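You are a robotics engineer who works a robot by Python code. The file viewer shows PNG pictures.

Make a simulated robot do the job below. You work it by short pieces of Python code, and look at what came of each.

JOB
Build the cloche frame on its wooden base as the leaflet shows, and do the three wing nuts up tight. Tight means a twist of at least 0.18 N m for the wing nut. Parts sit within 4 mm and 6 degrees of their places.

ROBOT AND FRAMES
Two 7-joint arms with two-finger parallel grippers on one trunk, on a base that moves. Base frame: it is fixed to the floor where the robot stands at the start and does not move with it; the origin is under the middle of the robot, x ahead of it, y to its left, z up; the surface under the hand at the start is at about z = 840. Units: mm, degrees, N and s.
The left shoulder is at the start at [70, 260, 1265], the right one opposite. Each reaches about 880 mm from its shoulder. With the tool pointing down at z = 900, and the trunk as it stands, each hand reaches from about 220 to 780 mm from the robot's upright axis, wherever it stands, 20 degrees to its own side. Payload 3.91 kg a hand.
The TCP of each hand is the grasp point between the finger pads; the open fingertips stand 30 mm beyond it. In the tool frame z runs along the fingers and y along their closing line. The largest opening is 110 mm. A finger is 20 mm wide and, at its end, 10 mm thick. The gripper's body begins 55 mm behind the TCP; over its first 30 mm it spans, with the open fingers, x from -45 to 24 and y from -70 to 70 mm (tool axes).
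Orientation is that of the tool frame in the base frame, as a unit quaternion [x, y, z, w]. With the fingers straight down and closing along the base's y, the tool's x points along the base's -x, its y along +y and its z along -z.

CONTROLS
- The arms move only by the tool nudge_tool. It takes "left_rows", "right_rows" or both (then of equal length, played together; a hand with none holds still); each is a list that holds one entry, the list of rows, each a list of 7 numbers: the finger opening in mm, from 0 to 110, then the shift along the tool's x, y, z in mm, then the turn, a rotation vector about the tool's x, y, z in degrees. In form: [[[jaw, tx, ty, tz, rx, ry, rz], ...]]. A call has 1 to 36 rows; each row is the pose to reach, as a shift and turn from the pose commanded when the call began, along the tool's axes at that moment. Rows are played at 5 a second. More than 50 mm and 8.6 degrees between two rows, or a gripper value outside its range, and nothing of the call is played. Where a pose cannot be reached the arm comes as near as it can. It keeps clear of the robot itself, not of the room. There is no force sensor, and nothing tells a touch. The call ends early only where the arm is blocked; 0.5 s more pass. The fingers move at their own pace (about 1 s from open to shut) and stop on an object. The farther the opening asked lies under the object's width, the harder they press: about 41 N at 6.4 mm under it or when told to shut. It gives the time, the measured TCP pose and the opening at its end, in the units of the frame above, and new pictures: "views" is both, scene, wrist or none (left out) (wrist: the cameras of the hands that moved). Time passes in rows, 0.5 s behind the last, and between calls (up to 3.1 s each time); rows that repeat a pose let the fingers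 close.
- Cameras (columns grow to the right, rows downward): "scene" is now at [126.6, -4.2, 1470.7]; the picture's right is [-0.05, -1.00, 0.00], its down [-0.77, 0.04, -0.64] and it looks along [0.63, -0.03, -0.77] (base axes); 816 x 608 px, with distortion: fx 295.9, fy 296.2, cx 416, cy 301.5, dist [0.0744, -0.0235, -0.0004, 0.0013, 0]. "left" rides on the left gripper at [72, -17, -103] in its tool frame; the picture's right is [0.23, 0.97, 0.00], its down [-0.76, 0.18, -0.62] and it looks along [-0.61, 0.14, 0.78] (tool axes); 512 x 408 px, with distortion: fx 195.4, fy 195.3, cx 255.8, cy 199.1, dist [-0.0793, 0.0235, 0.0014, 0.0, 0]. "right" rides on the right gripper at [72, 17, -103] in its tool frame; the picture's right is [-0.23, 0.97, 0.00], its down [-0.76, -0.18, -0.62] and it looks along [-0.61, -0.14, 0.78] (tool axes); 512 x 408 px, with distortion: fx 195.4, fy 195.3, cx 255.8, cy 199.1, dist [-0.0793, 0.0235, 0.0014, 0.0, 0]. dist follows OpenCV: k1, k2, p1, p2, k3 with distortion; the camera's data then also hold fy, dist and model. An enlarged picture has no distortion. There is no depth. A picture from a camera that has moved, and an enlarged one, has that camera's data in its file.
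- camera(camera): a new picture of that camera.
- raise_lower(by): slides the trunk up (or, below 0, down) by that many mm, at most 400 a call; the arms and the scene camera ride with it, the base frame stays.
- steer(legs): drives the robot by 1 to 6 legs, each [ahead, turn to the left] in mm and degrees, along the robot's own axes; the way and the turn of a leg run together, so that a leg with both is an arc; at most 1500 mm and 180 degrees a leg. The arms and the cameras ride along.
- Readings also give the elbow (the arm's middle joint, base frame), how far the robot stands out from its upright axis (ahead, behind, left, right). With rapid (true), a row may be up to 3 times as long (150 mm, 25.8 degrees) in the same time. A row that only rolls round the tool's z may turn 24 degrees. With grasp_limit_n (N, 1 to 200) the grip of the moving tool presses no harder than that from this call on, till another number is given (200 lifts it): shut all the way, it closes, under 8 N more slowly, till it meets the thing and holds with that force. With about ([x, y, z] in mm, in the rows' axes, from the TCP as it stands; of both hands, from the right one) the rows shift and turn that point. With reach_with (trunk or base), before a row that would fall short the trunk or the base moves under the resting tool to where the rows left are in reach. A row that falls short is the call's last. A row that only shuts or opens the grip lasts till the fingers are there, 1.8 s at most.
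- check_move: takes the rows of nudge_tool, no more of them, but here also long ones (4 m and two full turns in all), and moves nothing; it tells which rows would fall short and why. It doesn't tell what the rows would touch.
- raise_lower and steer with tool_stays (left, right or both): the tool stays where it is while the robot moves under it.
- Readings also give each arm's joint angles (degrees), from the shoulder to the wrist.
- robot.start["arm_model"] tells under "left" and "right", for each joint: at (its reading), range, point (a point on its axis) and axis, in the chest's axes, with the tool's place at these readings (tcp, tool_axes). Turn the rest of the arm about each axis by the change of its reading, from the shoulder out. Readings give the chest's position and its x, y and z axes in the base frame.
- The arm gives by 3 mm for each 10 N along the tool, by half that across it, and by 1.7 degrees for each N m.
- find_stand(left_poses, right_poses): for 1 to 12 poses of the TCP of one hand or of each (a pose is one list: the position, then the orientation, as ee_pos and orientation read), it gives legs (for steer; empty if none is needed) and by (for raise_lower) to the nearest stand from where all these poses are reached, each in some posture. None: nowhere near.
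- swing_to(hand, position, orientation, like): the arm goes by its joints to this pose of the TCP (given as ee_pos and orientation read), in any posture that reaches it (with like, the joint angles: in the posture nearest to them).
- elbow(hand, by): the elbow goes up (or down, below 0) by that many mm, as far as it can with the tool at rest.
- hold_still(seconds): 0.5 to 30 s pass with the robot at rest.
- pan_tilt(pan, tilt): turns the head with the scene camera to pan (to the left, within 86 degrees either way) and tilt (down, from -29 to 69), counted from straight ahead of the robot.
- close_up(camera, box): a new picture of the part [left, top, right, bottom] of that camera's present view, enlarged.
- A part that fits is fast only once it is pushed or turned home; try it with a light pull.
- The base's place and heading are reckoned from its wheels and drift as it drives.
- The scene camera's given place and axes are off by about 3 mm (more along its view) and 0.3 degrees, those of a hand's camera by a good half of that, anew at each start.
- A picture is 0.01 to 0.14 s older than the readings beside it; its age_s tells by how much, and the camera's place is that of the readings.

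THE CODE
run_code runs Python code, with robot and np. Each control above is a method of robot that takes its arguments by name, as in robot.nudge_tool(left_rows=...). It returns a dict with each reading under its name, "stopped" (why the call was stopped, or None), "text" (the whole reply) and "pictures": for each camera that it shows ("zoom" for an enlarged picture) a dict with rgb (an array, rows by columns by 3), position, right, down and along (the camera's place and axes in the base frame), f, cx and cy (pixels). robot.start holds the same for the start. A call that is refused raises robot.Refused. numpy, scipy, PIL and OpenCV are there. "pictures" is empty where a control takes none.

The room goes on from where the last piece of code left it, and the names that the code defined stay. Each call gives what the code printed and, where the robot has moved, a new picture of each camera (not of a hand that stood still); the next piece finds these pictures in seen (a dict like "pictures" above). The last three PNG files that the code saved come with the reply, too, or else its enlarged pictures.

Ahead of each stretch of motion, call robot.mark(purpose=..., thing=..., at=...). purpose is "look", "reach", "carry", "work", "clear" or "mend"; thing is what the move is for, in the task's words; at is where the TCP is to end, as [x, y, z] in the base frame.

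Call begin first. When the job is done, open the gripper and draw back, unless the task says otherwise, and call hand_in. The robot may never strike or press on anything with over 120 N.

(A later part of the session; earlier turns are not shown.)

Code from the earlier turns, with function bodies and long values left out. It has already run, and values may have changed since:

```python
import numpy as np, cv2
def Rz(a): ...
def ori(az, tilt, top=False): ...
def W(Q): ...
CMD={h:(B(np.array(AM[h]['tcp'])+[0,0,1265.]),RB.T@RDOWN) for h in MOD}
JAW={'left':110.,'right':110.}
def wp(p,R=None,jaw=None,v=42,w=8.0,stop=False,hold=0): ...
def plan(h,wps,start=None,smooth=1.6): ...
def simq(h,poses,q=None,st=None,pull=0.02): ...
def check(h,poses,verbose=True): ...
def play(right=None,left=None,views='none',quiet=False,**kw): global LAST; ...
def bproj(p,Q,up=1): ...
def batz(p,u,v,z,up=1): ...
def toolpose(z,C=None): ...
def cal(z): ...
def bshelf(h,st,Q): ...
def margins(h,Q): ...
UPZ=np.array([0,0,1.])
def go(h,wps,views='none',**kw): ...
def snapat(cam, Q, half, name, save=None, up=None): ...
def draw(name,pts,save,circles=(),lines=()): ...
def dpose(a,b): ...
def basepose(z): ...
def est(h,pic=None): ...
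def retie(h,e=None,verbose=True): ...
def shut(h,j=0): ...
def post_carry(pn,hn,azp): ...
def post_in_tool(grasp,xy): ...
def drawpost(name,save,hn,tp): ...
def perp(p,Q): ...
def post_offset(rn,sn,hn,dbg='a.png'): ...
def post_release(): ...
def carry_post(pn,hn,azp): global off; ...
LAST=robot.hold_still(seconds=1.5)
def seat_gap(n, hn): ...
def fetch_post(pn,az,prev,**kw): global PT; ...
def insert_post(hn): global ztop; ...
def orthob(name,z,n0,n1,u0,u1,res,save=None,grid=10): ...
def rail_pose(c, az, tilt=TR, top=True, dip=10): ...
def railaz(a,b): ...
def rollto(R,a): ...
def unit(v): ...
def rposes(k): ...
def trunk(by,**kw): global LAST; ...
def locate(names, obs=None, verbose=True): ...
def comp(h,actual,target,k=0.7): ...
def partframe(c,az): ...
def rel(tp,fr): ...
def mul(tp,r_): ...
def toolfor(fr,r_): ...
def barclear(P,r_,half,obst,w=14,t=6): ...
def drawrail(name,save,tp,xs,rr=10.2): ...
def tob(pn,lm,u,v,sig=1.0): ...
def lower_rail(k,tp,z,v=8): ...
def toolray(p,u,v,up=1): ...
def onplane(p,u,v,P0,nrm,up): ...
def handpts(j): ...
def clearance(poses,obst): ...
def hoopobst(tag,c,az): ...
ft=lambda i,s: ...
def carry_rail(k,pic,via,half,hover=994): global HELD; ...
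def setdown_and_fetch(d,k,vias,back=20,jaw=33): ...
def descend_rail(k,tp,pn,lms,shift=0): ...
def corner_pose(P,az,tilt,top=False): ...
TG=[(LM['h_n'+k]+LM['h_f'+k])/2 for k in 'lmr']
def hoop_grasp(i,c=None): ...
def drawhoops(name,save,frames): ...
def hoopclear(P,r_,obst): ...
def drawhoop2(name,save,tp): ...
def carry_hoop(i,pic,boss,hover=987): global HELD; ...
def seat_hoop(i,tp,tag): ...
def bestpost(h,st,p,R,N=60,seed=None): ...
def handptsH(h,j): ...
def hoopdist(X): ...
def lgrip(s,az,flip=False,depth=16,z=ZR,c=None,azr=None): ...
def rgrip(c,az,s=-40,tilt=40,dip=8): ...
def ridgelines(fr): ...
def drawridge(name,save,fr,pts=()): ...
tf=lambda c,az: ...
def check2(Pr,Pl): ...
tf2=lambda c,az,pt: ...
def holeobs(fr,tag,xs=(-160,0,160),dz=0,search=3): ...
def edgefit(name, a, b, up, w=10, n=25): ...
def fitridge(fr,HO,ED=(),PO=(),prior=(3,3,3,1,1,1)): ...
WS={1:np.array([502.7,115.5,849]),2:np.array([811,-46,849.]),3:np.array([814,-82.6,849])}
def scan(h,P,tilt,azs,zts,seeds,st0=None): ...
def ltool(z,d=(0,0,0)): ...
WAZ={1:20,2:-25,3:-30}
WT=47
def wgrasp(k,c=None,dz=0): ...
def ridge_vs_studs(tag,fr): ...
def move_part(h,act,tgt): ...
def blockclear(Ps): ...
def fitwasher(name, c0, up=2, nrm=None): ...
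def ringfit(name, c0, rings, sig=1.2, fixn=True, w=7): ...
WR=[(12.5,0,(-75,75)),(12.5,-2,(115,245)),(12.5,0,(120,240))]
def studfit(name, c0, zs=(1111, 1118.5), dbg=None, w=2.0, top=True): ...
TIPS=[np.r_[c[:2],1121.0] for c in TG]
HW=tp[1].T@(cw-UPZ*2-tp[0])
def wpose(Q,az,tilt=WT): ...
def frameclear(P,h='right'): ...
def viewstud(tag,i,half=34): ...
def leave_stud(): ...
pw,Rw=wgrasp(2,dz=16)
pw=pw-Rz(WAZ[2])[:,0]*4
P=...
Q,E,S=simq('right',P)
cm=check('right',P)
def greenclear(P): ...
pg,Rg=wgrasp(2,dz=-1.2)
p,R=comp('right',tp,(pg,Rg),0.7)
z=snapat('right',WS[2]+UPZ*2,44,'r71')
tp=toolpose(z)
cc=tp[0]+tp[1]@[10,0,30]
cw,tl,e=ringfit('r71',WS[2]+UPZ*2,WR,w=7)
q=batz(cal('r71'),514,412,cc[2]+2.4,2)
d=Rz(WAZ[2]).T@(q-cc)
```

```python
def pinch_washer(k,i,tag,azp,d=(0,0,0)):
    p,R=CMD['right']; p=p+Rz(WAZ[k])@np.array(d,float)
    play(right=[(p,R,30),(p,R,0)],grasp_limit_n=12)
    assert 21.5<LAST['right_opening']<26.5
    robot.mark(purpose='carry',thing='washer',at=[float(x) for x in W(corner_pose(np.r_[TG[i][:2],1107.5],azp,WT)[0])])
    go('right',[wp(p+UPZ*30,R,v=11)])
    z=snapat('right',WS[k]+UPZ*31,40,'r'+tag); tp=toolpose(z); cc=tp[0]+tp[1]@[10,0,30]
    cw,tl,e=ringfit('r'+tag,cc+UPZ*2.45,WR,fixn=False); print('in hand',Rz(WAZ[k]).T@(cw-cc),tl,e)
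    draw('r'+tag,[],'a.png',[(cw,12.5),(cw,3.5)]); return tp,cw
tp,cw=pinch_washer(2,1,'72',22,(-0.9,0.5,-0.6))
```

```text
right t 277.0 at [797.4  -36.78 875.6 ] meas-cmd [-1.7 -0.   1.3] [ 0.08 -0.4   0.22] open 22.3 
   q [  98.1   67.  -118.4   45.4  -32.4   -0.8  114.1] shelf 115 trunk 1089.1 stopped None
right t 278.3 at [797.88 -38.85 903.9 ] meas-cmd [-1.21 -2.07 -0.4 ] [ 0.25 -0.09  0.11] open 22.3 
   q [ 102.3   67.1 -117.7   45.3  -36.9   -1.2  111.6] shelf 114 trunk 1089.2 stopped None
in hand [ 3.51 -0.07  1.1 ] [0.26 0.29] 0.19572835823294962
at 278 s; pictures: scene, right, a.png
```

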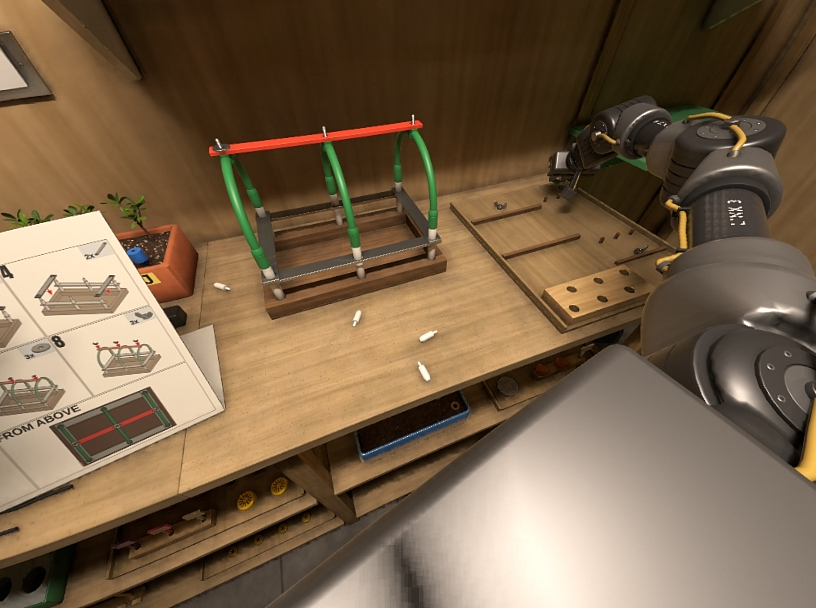

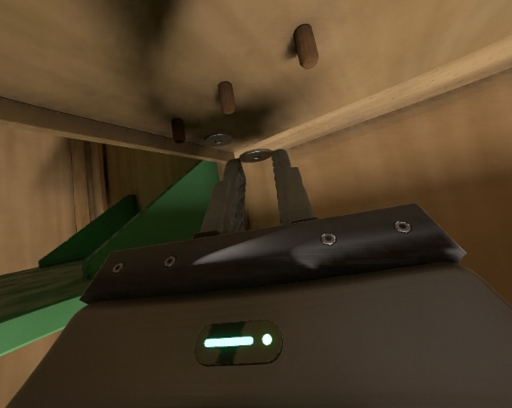

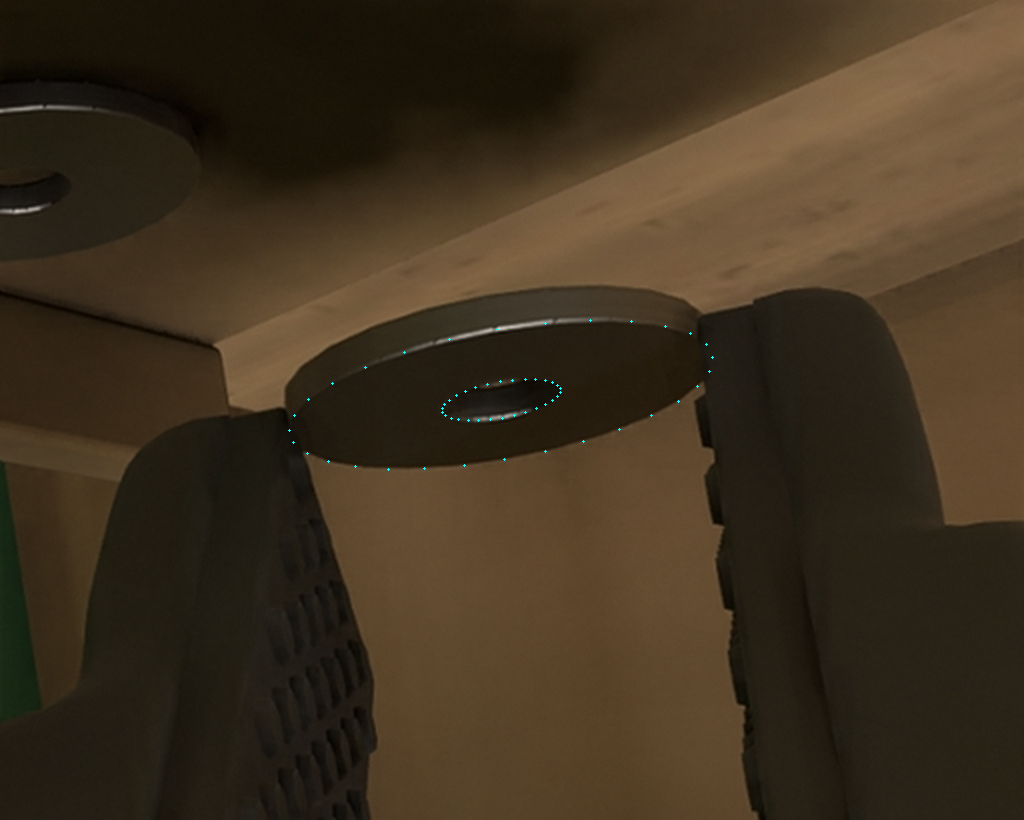

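```python
p,R=CMD['right']; f=Rz(WAZ[2])[:,0]; p0=p-UPZ*29.5; p1=p0+f*3.0-UPZ*2.3
robot.mark(purpose='mend',thing='washer',at=[float(x) for x in W(p1)])
P=plan('right',[wp(p0,R,v=10)])+[(p0,R,30),(p0+f*2.5-UPZ*1,R,30),(p1,R,30)]
play(right=P)
z=snapat('right',WS[2]+UPZ*2,40,'r73'); tp=toolpose(z); cc=tp[0]+tp[1]@[10,0,30]; print(cc)
WR2=[(12.5,0,(-75,60)),(12.5,-2,(160,245)),(12.5,0,(150,250)),(3.5,0,(-70,70))]
draw('r73',[],'a.png',[(cc+UPZ*2.45,12.5),(cc+UPZ*2.45,3.5)])
```

```text
right t 280.4 at [799.36 -37.41 876.4 ] meas-cmd [-2.38  0.78  3.9 ] [ 0.01 -0.44  0.04] open 30.2 
   q [  96.6   66.4 -116.4   43.9  -32.7   -0.6  113.1] shelf 114 trunk 1090.0 stopped None
[812.6  -44.84 848.55]
at 280 s; pictures: scene, right, a.png
```

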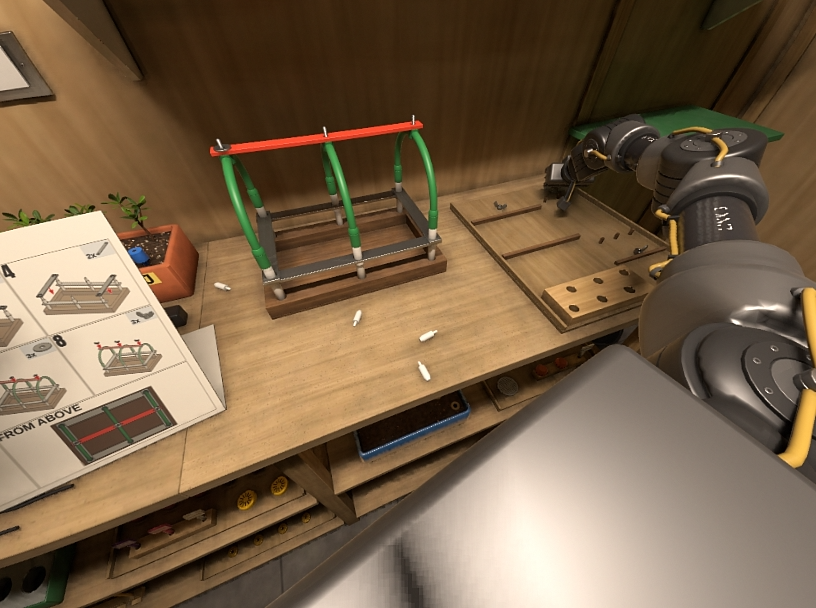

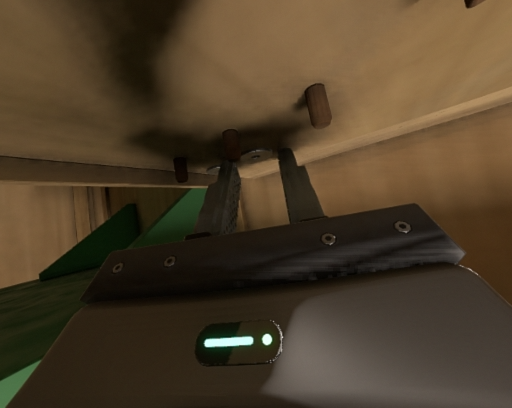

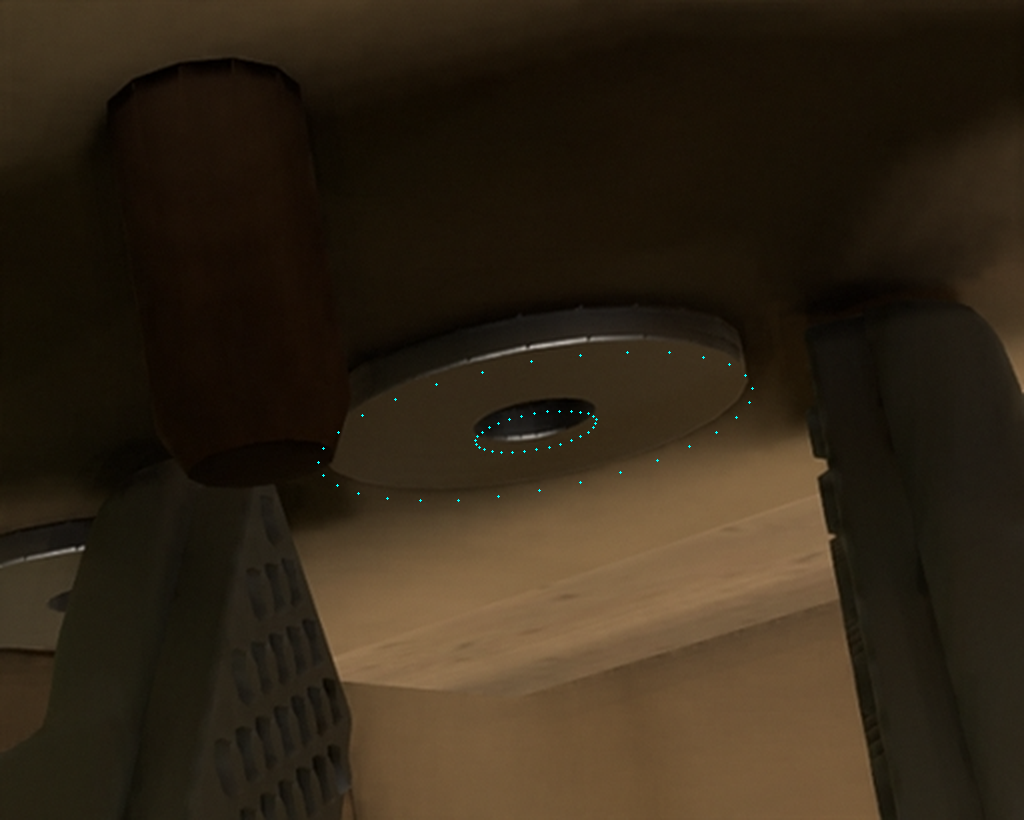

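```python
tp,cw=pinch_washer(2,1,'74',22,(-1.2,0,1.9))
cc=tp[0]+tp[1]@[10,0,30]
z=cal('r74'); uv=bproj(z,cw)[0]; print([ (zz,(Rz(WAZ[2]).T@(batz(z,*uv,cc[2]+zz)-cc)).round(2)) for zz in(1.5,2,2.45)])
```

```text
right t 281.6 at [797.3  -36.82 876.8 ] meas-cmd [-3.38  0.8   2.4 ] [ 0.02 -0.34  0.02] open 22.5 
   q [  96.9   66.7 -116.3   44.3  -33.1   -0.6  112.9] shelf 114 trunk 1089.7 stopped None
right t 282.9 at [798.8  -37.63 903.5 ] meas-cmd [-1.88 -0.01 -0.9 ] [0.3  0.06 0.04] open 22.5 
   q [ 101.1   66.8 -115.6   44.1  -37.6   -1.1  110.6] shelf 114 trunk 1089.6 stopped None
in hand [ 2.05 -0.05  1.11] [0.31 0.35] 0.13549174623954438
[(1.5, array([0.81, 0.09, 1.5 ])), (2, array([-0.78,  0.25,  2.  ])), (2.45, array([-2.21,  0.41,  2.45]))]
at 283 s; pictures: scene, right, a.png
```

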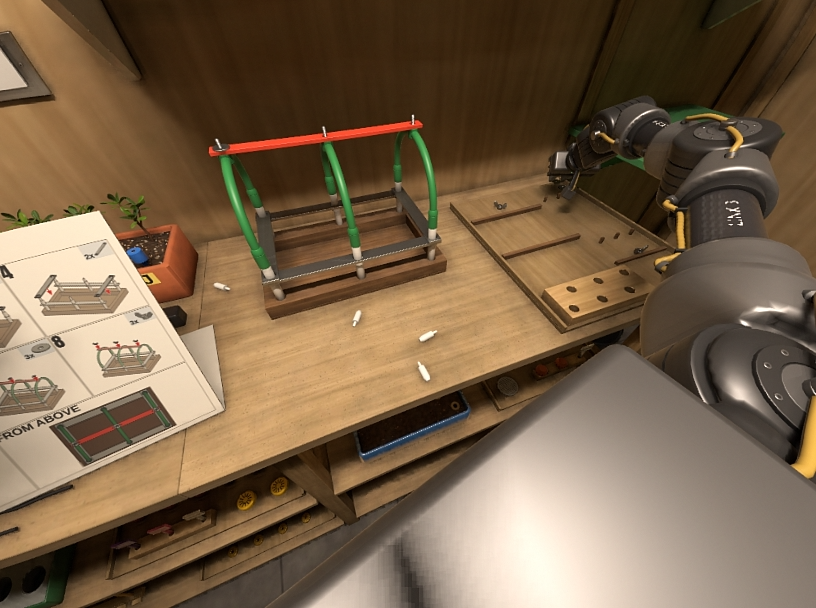

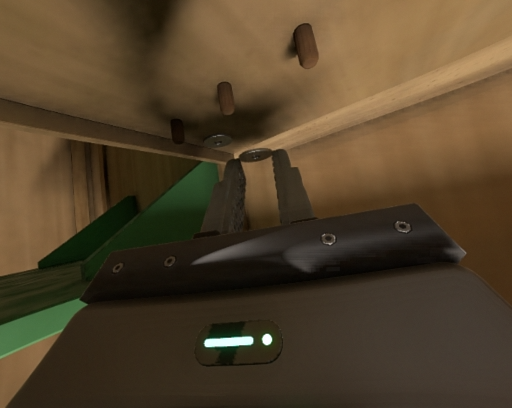

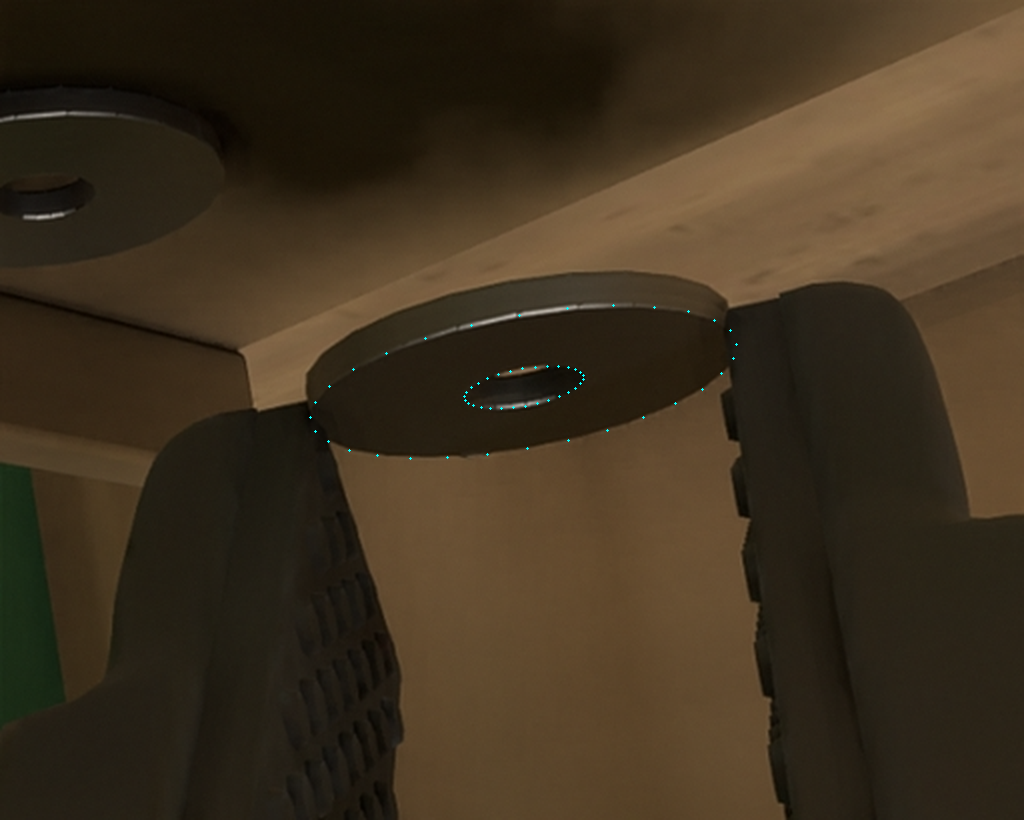

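```python
def carry_washer(i,tp,cw,azp,tag):
    global HW
    HW=tp[1].T@(cw-UPZ*2-tp[0]); print(HW)
    p,R=CMD['right']; p2,R2=wpose(TIPS[i]+UPZ*4.5,azp); p2=p2-[0.9,-0.3,0]
    P=plan('right',[wp(p+[-35,35,70],ori(-22,49)),wp([700,230,1110],ori(5,53)),wp(p2+[-42,-60,14],ori(azp,48)),wp(p2+[-8,-6,3],R2,v=30),wp(p2,R2,v=10)],smooth=2.2)
    Q,E,S=simq('right',P); fc=frameclear(P); print(len(P),E.max().round(1),margins('right',Q).round(),S.min().round(),fc,Q[-1].round()); cm=check('right',P)
    assert E.max()<2 and S.min()>10 and min(fc)>6 and 'every' in cm['text']
    play(right=P)
    tp=viewstud(tag,i)
    snapat('scene',TIPS[i],25,'s'+tag); c=tp[0]+tp[1]@HW; draw('s'+tag,[TIPS[i]],'c.png',[(c+UPZ*2,12.5),(c+UPZ*2,3.5),(np.r_[TIPS[i][:2],1106.8],5.5)])
    return tp
tp=carry_washer(1,tp,cw,24,'75')
```

```text
[ 9.25 -0.05 32.1 ]
21 0.0 [38. 58. 32. 32.  9. 99. 30.] 24.0 [350, 342, 329, 311, 282, 255, 225, 197, 173, 144, 106, 65, 33, 23, 27, 34, 34, 27, 16, 11, 10] [127.  35. -98.  97. -69.  -4. 141.]
right 21 rows | every row is in reach | sim err 0.0 shelf min 24 at 17 q [127.  35. -98.  97. -69.  -4. 141.]
right t 287.5 at [ 737.92  583.91 1154.  ] meas-cmd [-1.21 -0.69 -0.16] [ 0.14 -0.14 -0.19] open 22.4 
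   q [ 130.5   35.2 -102.7   98.6  -65.7   -2.4  142.7] shelf 25 trunk 1087.4 stopped None
washer-tip [-2.15 -0.74  4.79] dev [-1.35 -1.04  0.23  0.12 -0.14 -0.19]
at 288 s; pictures: scene, right, a.png, c.png
```

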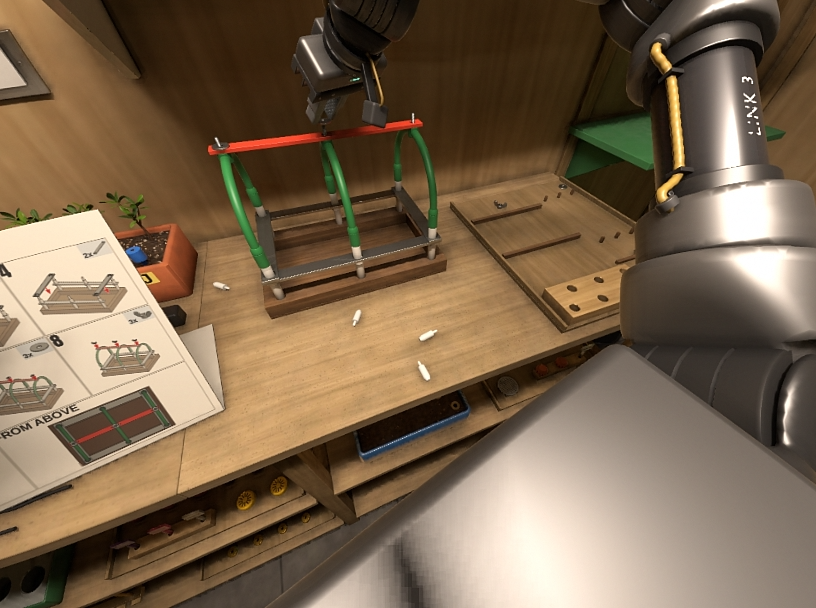

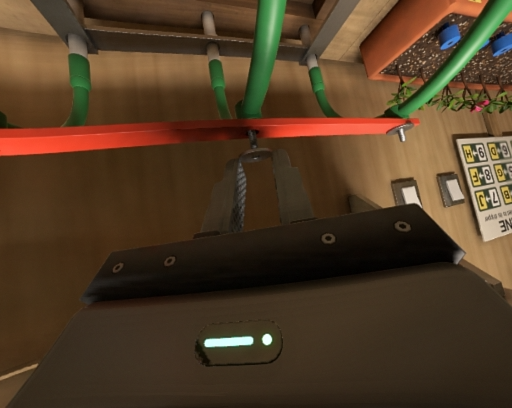

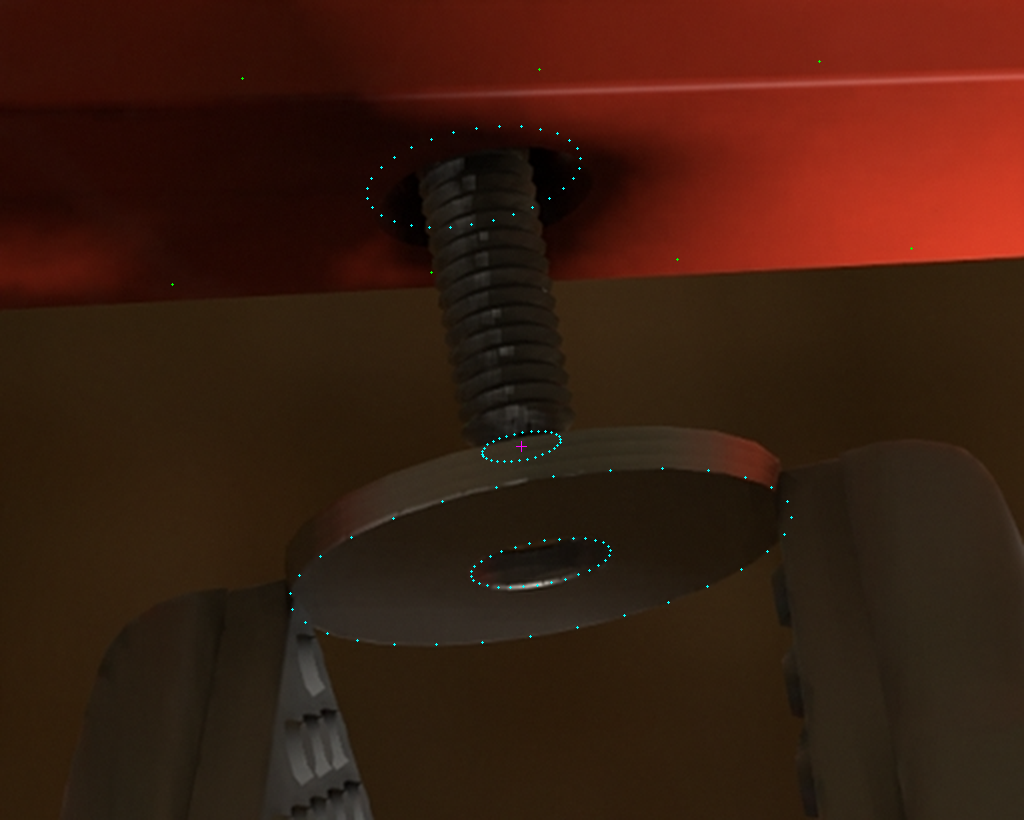

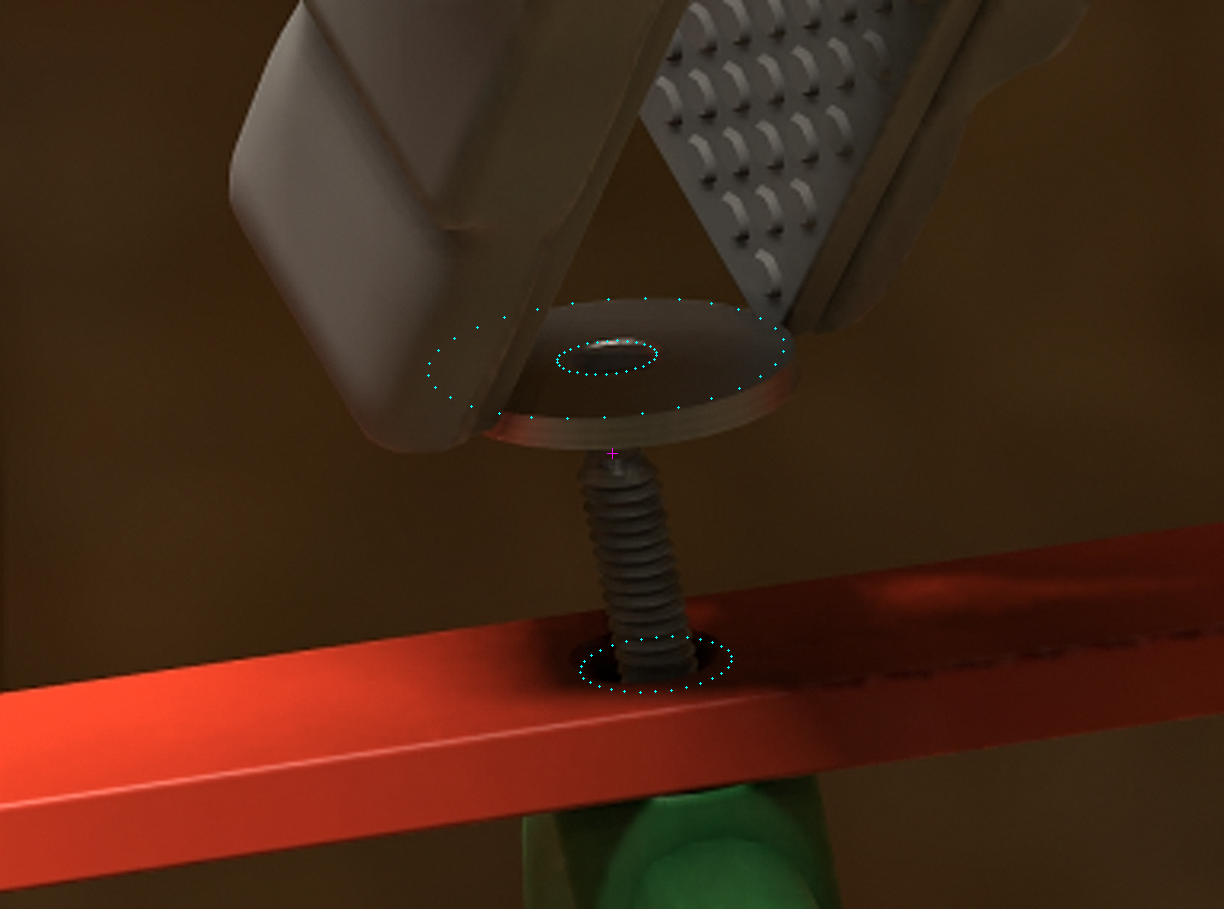

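```python
def view2(tag,i):
    tp=viewstud(tag,i)
    snapat('scene',TIPS[i],25,'s'+tag); c=tp[0]+tp[1]@HW; draw('s'+tag,[TIPS[i]],'c.png',[(c+UPZ*2,12.5),(c+UPZ*2,3.5),(np.r_[TIPS[i][:2],1106.8],5.5)],[(TIPS[i]+Rz(-10)@[0,s*3,0],TIPS[i]+Rz(-10)@[0,s*3,-13]) for s in(-1,1)])
    return tp
p,R=CMD['right']
go('right',[wp(p+[2.6,1.0,-3.2],R,v=2.5)])
tp=view2('76',1)
```

```text
right t 288.6 at [ 739.43  584.18 1150.5 ] meas-cmd [-2.3  -1.42 -0.46] [ 0.1  -0.15 -0.09] open 22.4 
   q [ 129.9   35.1 -102.8   98.3  -65.3   -2.8  142.4] shelf 27 trunk 1087.4 stopped None
washer-tip [0.43 0.24 1.02] dev [-1.38 -1.08 -0.34  0.13 -0.18 -0.16]
at 289 s; pictures: scene, right, a.png, c.png
```

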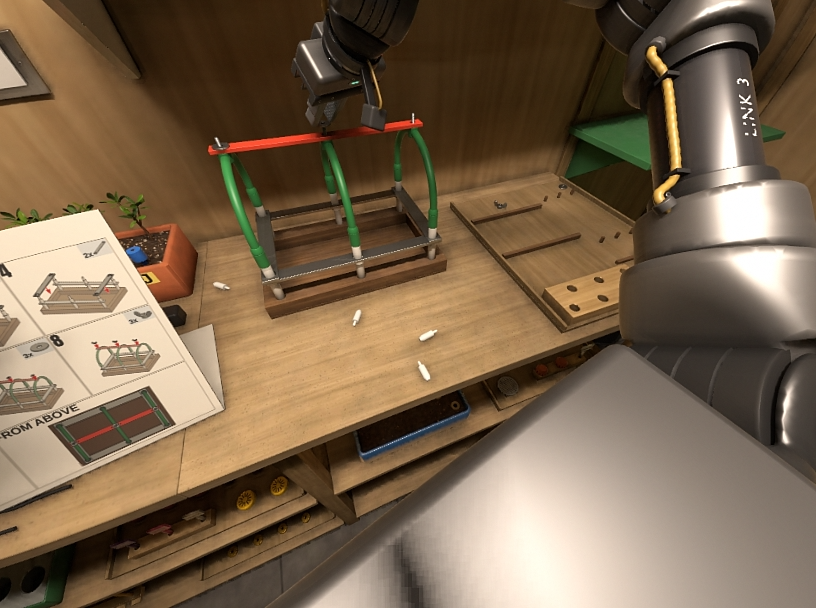

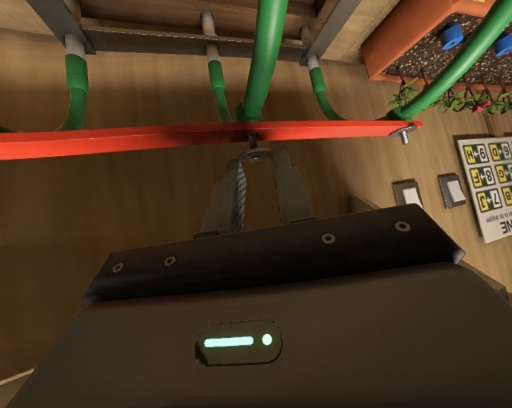

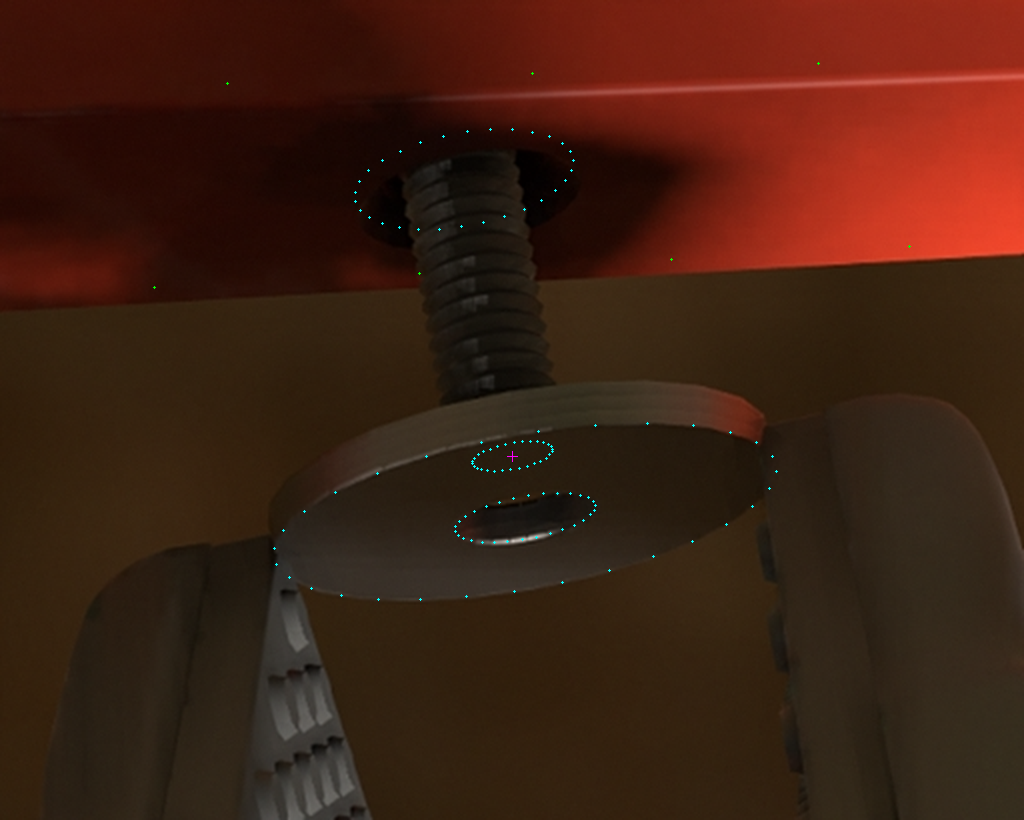

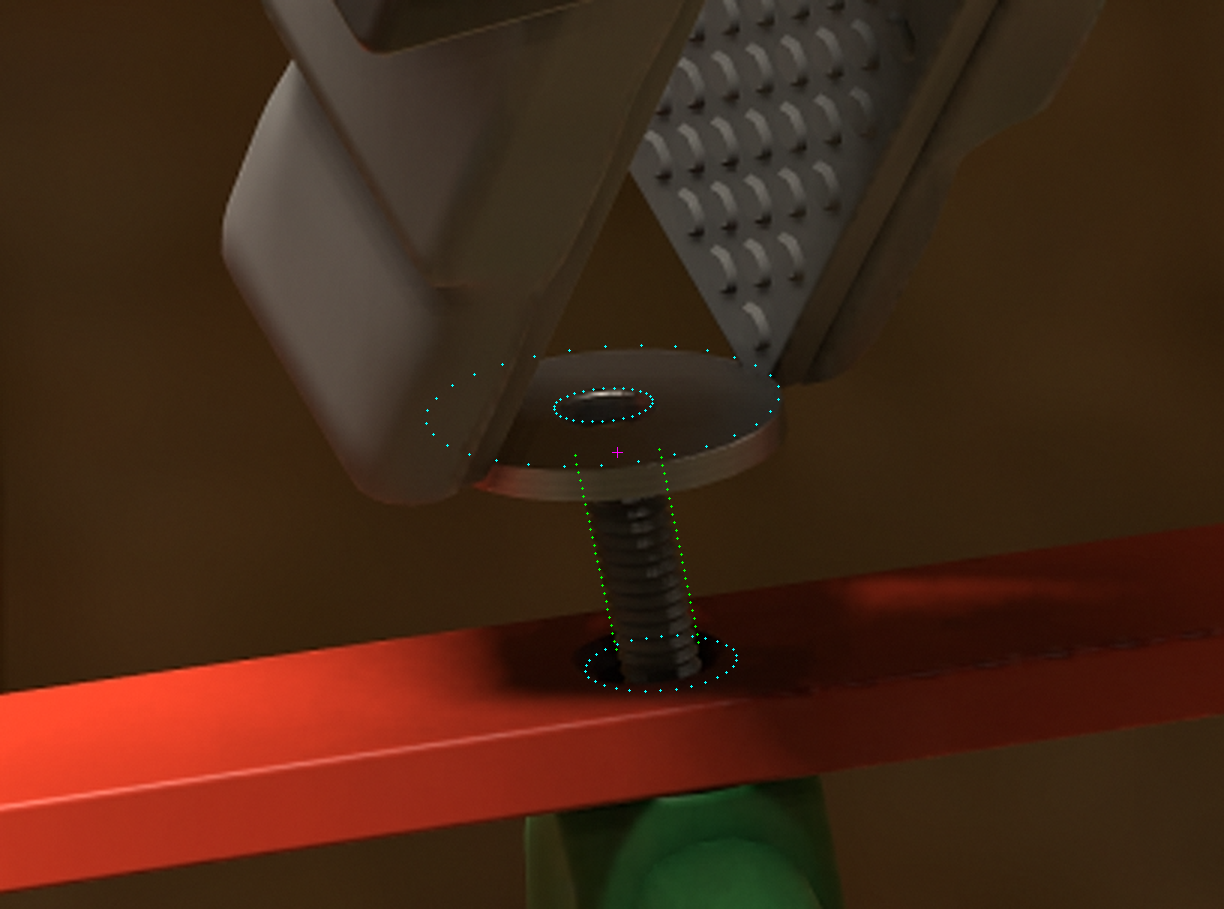

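```python
p,R=CMD['right']
go('right',[wp(p+[-0.2,-0.1,-6.5],R,v=2.5)])
tp=viewstud('77',1)
```

```text
right t 289.9 at [ 740.55  585.69 1144.6 ] meas-cmd [-0.98  0.2   0.14] [ 0.13 -0.26 -0.34] open 22.4 
   q [ 129.3   35.3 -102.8   99.   -65.1   -3.6  142.7] shelf 32 trunk 1087.4 stopped None
washer-tip [ 0.51  0.65 -5.39] dev [-1.1  -0.53 -0.25  0.09 -0.18 -0.23]
at 290 s; pictures: scene, right, a.png
```

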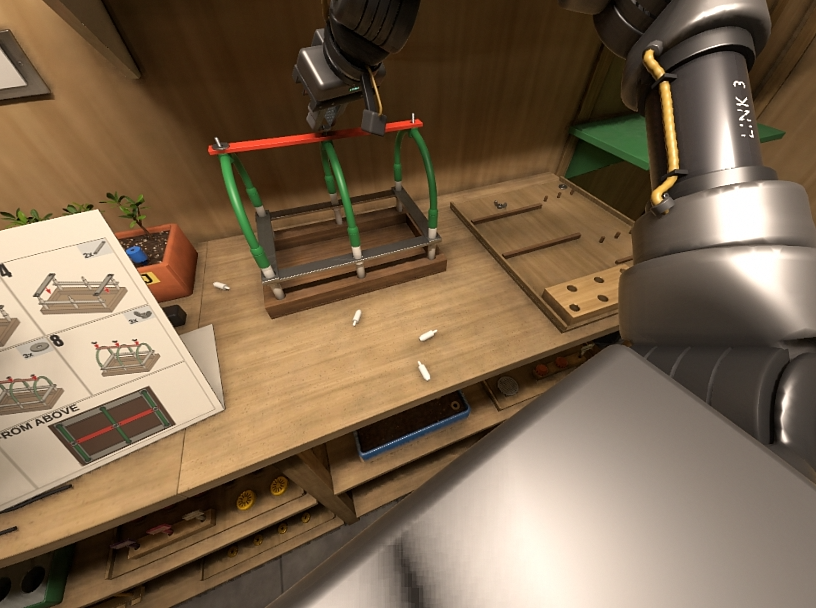

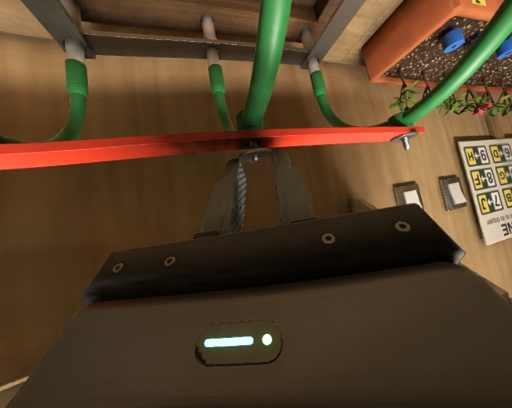

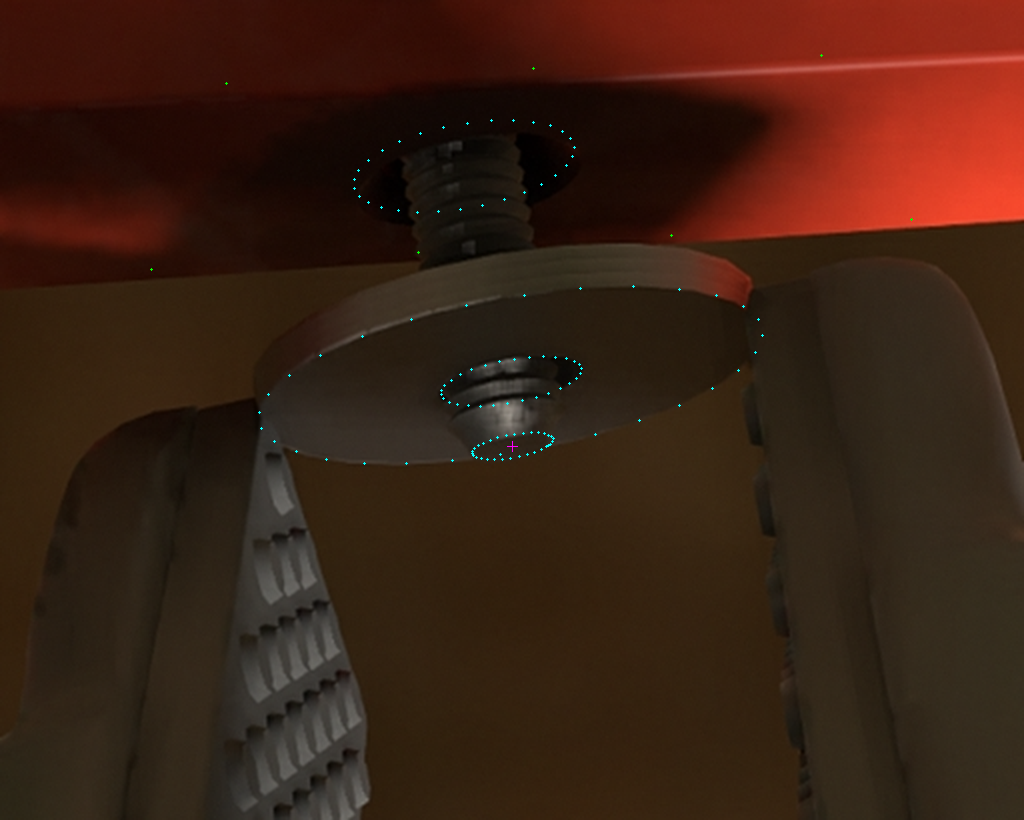

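```python
z=cal('s70'); print('rim',batz(z,650,318,849,1.5),batz(z,1222,700,849,1.5),'pegs',batz(z,618,693,849,1.5),batz(z,322,762,849,1.5))
p,R=CMD['right']; p1=p+[-0.1,-0.3,-7.7]
P1=plan('right',[wp(p1,R,v=3.5)])+[(p1,R,33)]
WAZ[3]=-40; WS[3]=np.array([815.,-83.8,848.6])
pw,Rw=wgrasp(3,dz=12); pw=pw-Rz(WAZ[3])[:,0]*3
JAW['right']=33
P=plan('right',[wp(p1-R[:,2]*14+UPZ*12,v=16),wp(p1-R[:,2]*30+UPZ*8+[-35,-35,0],v=36),wp([680,330,1140],ori(10,54)),wp([725,120,1030],ori(-20,50),33),wp(pw+[-25,22,45],Rw,33),wp(pw,Rw,33,v=18)],start=(p1,R),smooth=2.2); JAW['right']=0
Q,E,S=simq('right',P1+P); fc=frameclear(P); print(len(P),E.max().round(1),margins('right',Q).round(),S.min().round(),fc,Q[-1].round(),greenclear(P+[(*wgrasp(3),33)])); cm=check('right',P1+P+[(*wgrasp(3,dz=-1),33)])
X=handptsH('right',33)@wgrasp(3)[1].T+wgrasp(3)[0]; print('rightmost low',X[X[:,2]<863][:,1].min())
assert E.max()<2 and S.min()>8 and min(fc[2:])>8 and 'every' in cm['text']
play(right=P1)
robot.mark(purpose='reach',thing='washer',at=[float(x) for x in W(wgrasp(3)[0])])
play(right=P)
z=snapat('right',WS[3]+UPZ*5,50,'r78'); tp=toolpose(z); print(dpose(tp,CMD['right']))
draw('r78',[],'a.png',[(WS[3]+UPZ*2,r_) for r_ in(12.5,3.5)])
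snapat('scene',np.r_[TG[1][:2],1110],110,'s78','b.png')
```

```text
rim [ 847.35 -100.18  849.  ] [738.6  -97.53 849.  ] pegs [770.   -28.82 849.  ] [771.2   16.44 849.  ]
24 0.0 [31. 58. 33. 24.  9. 90. 26.] 27.0 [5, 14, 24, 34, 41, 37, 34, 35, 58, 87, 120, 143, 168, 196, 220, 246, 268, 291, 317, 338, 351, 359, 364, 366] [  93.   59. -112.   26.  -39.   -0.  115.] 35.87169189685424
right 30 rows | every row is in reach | sim err 0.0 shelf min 27 at 7 q [  90.   56. -112.   21.  -37.    3.  115.]
rightmost low -108.48397869940004
right t 291.4 at [ 740.23  585.14 1136.5 ] meas-cmd [-1.2  -0.06 -0.26] [ 0.2  -0.11 -0.04] open 33.0 
   q [ 128.6   35.6 -102.9   99.8  -64.7   -4.5  143. ] shelf 37 trunk 1087.4 stopped None
right t 296.5 at [798.19 -72.24 888.3 ] meas-cmd [-2.93 -0.09 -0.07] [ 0.13  0.2  -0.07] open 33.0 
   q [  96.7   59.2 -121.5   28.9  -37.     2.6  121.3] shelf 100 trunk 1083.8 stopped None
[-3.06 -0.87 -0.11  0.17  0.12  0.02]
at 297 s; pictures: scene, right, a.png, b.png
```

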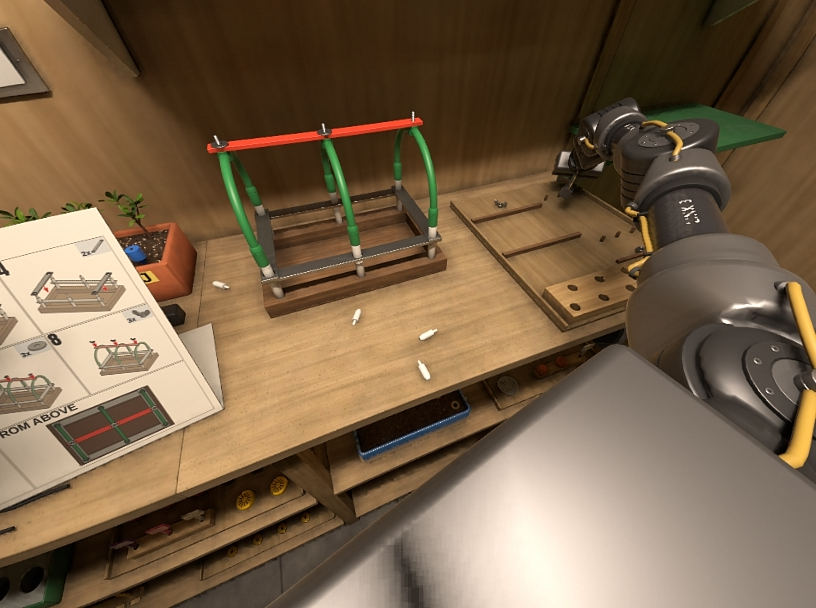

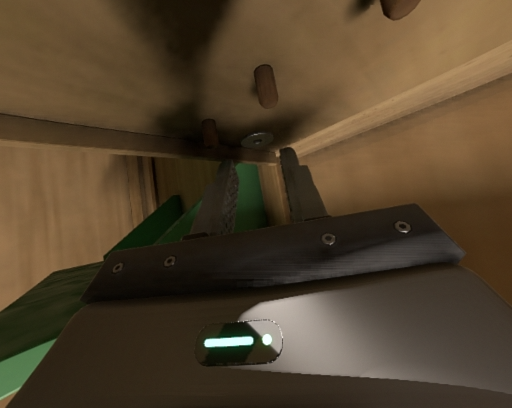

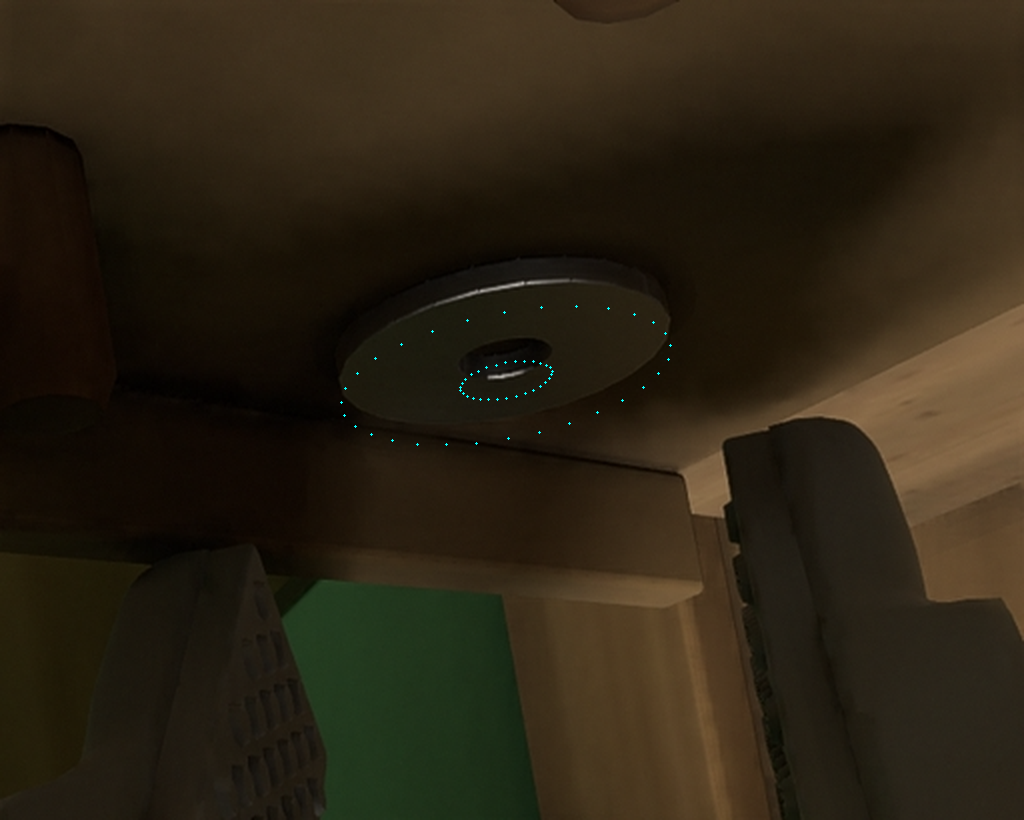

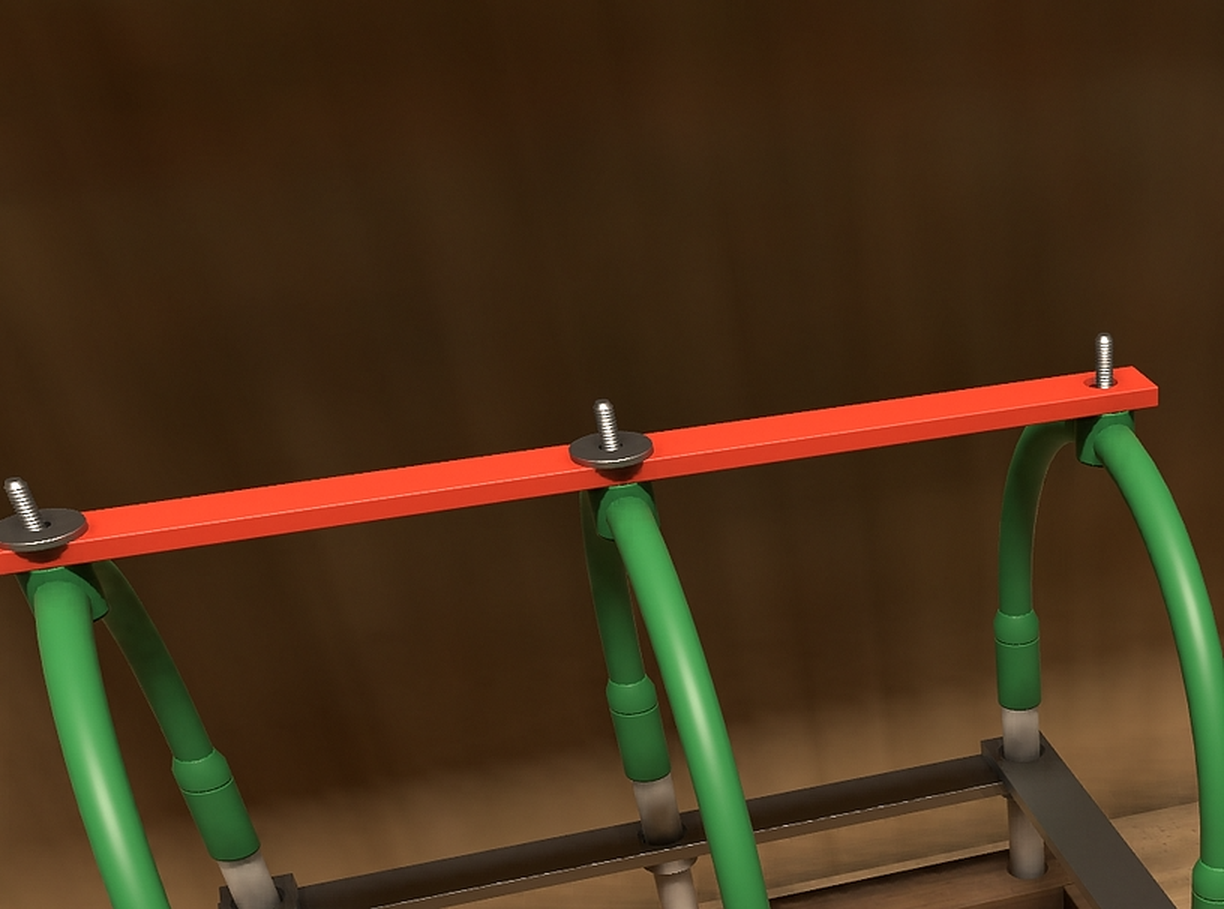

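```python
c0=batz(cal('r78'),505,358,850,2); cw,tl,e=ringfit('r78',c0,WR,w=4); print(c0,cw,e)
print('rim from hand',batz(cal('r78'),680,473,848.3,2),batz(cal('r78'),350,423,848.3,2))
w3=np.r_[(c0[:2]+cw[:2])/2,848.6]; WS[3]=w3
pg,Rg=wgrasp(3,dz=2-1.5); pg=pg+[-0.5,1.5,0]; p,R=comp('right',tp,(pg,Rg),0.8)
P=plan('right',[wp(p+UPZ*9,R,2,v=2,stop=True),wp(p,R,2,v=4)])
P=[(a,b,2) for a,b,c in P]; P=[(CMD['right'][0]+UPZ*1,R,2)]*2+P[-4:]
for a,b,c in P: print((a-p).round(1),c)
```

```text
[813.16 -81.64 850.  ] [815.55 -84.08 848.59] 0.47169615478209936
rim from hand [851.58 -99.68 848.3 ] [812.   -98.95 848.3 ]
[-3.6 -1.2 12.4] 2
[-3.6 -1.2 12.4] 2
[0.  0.  7.8] 2
[0.  0.  4.5] 2
[0.  0.  1.2] 2
[0. 0. 0.] 2
at 297 s; pictures: none, as the robot has not moved
```

```python
robot.mark(purpose='work',thing='washer',at=[float(x) for x in W(p+[-2,17,0])])
P=shut('right',1)+[(a,b,1) for a,b,c in plan('right',[wp(p+UPZ*7,R,v=5),wp(p,R,v=4)])]
play(right=P)
z=snapat('right',WS[3]+UPZ*2,50,'r79'); tp=toolpose(z); print(tp[0]+tp[1]@[10,0,30],dpose(tp,CMD['right']))
draw('r79',[],'a.png',[(WS[3]+UPZ*2,r_) for r_ in(12.5,3.5)])
go('right',[wp(p+[-2,18,0],R,v=5)])
z=snapat('right',WS[3]+[0,15,2],50,'r80'); tp=toolpose(z); print(tp[0]+tp[1]@[10,0,30],dpose(tp,CMD['right']))
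draw('r80',[],'b.png',[(WS[3]+UPZ*2,r_) for r_ in(12.5,3.5)])
```

```text
right t 299.9 at [802.33 -72.12 876.5 ] meas-cmd [-2.39 -1.18 -0.46] [0.19 0.09 0.09] open 0.1 
   q [  93.9   57.7 -120.7   26.   -35.6    3.9  121.8] shelf 96 trunk 1083.8 stopped None
[813.61 -82.23 849.55] [-2.74 -1.64  0.37  0.24  0.03  0.11]
right t 301.1 at [800.64 -54.1  877.9 ] meas-cmd [-2.08 -1.15  0.94] [ 0.06 -0.04  0.02] open 0.1 
   q [  97.    61.3 -119.1   36.9  -37.4   -4.1  122.9] shelf 97 trunk 1083.8 stopped None
[812.32 -64.59 850.17] [-2.06 -1.92  0.95  0.12 -0.06  0.02]
at 301 s; pictures: scene, right, a.png, b.png
```

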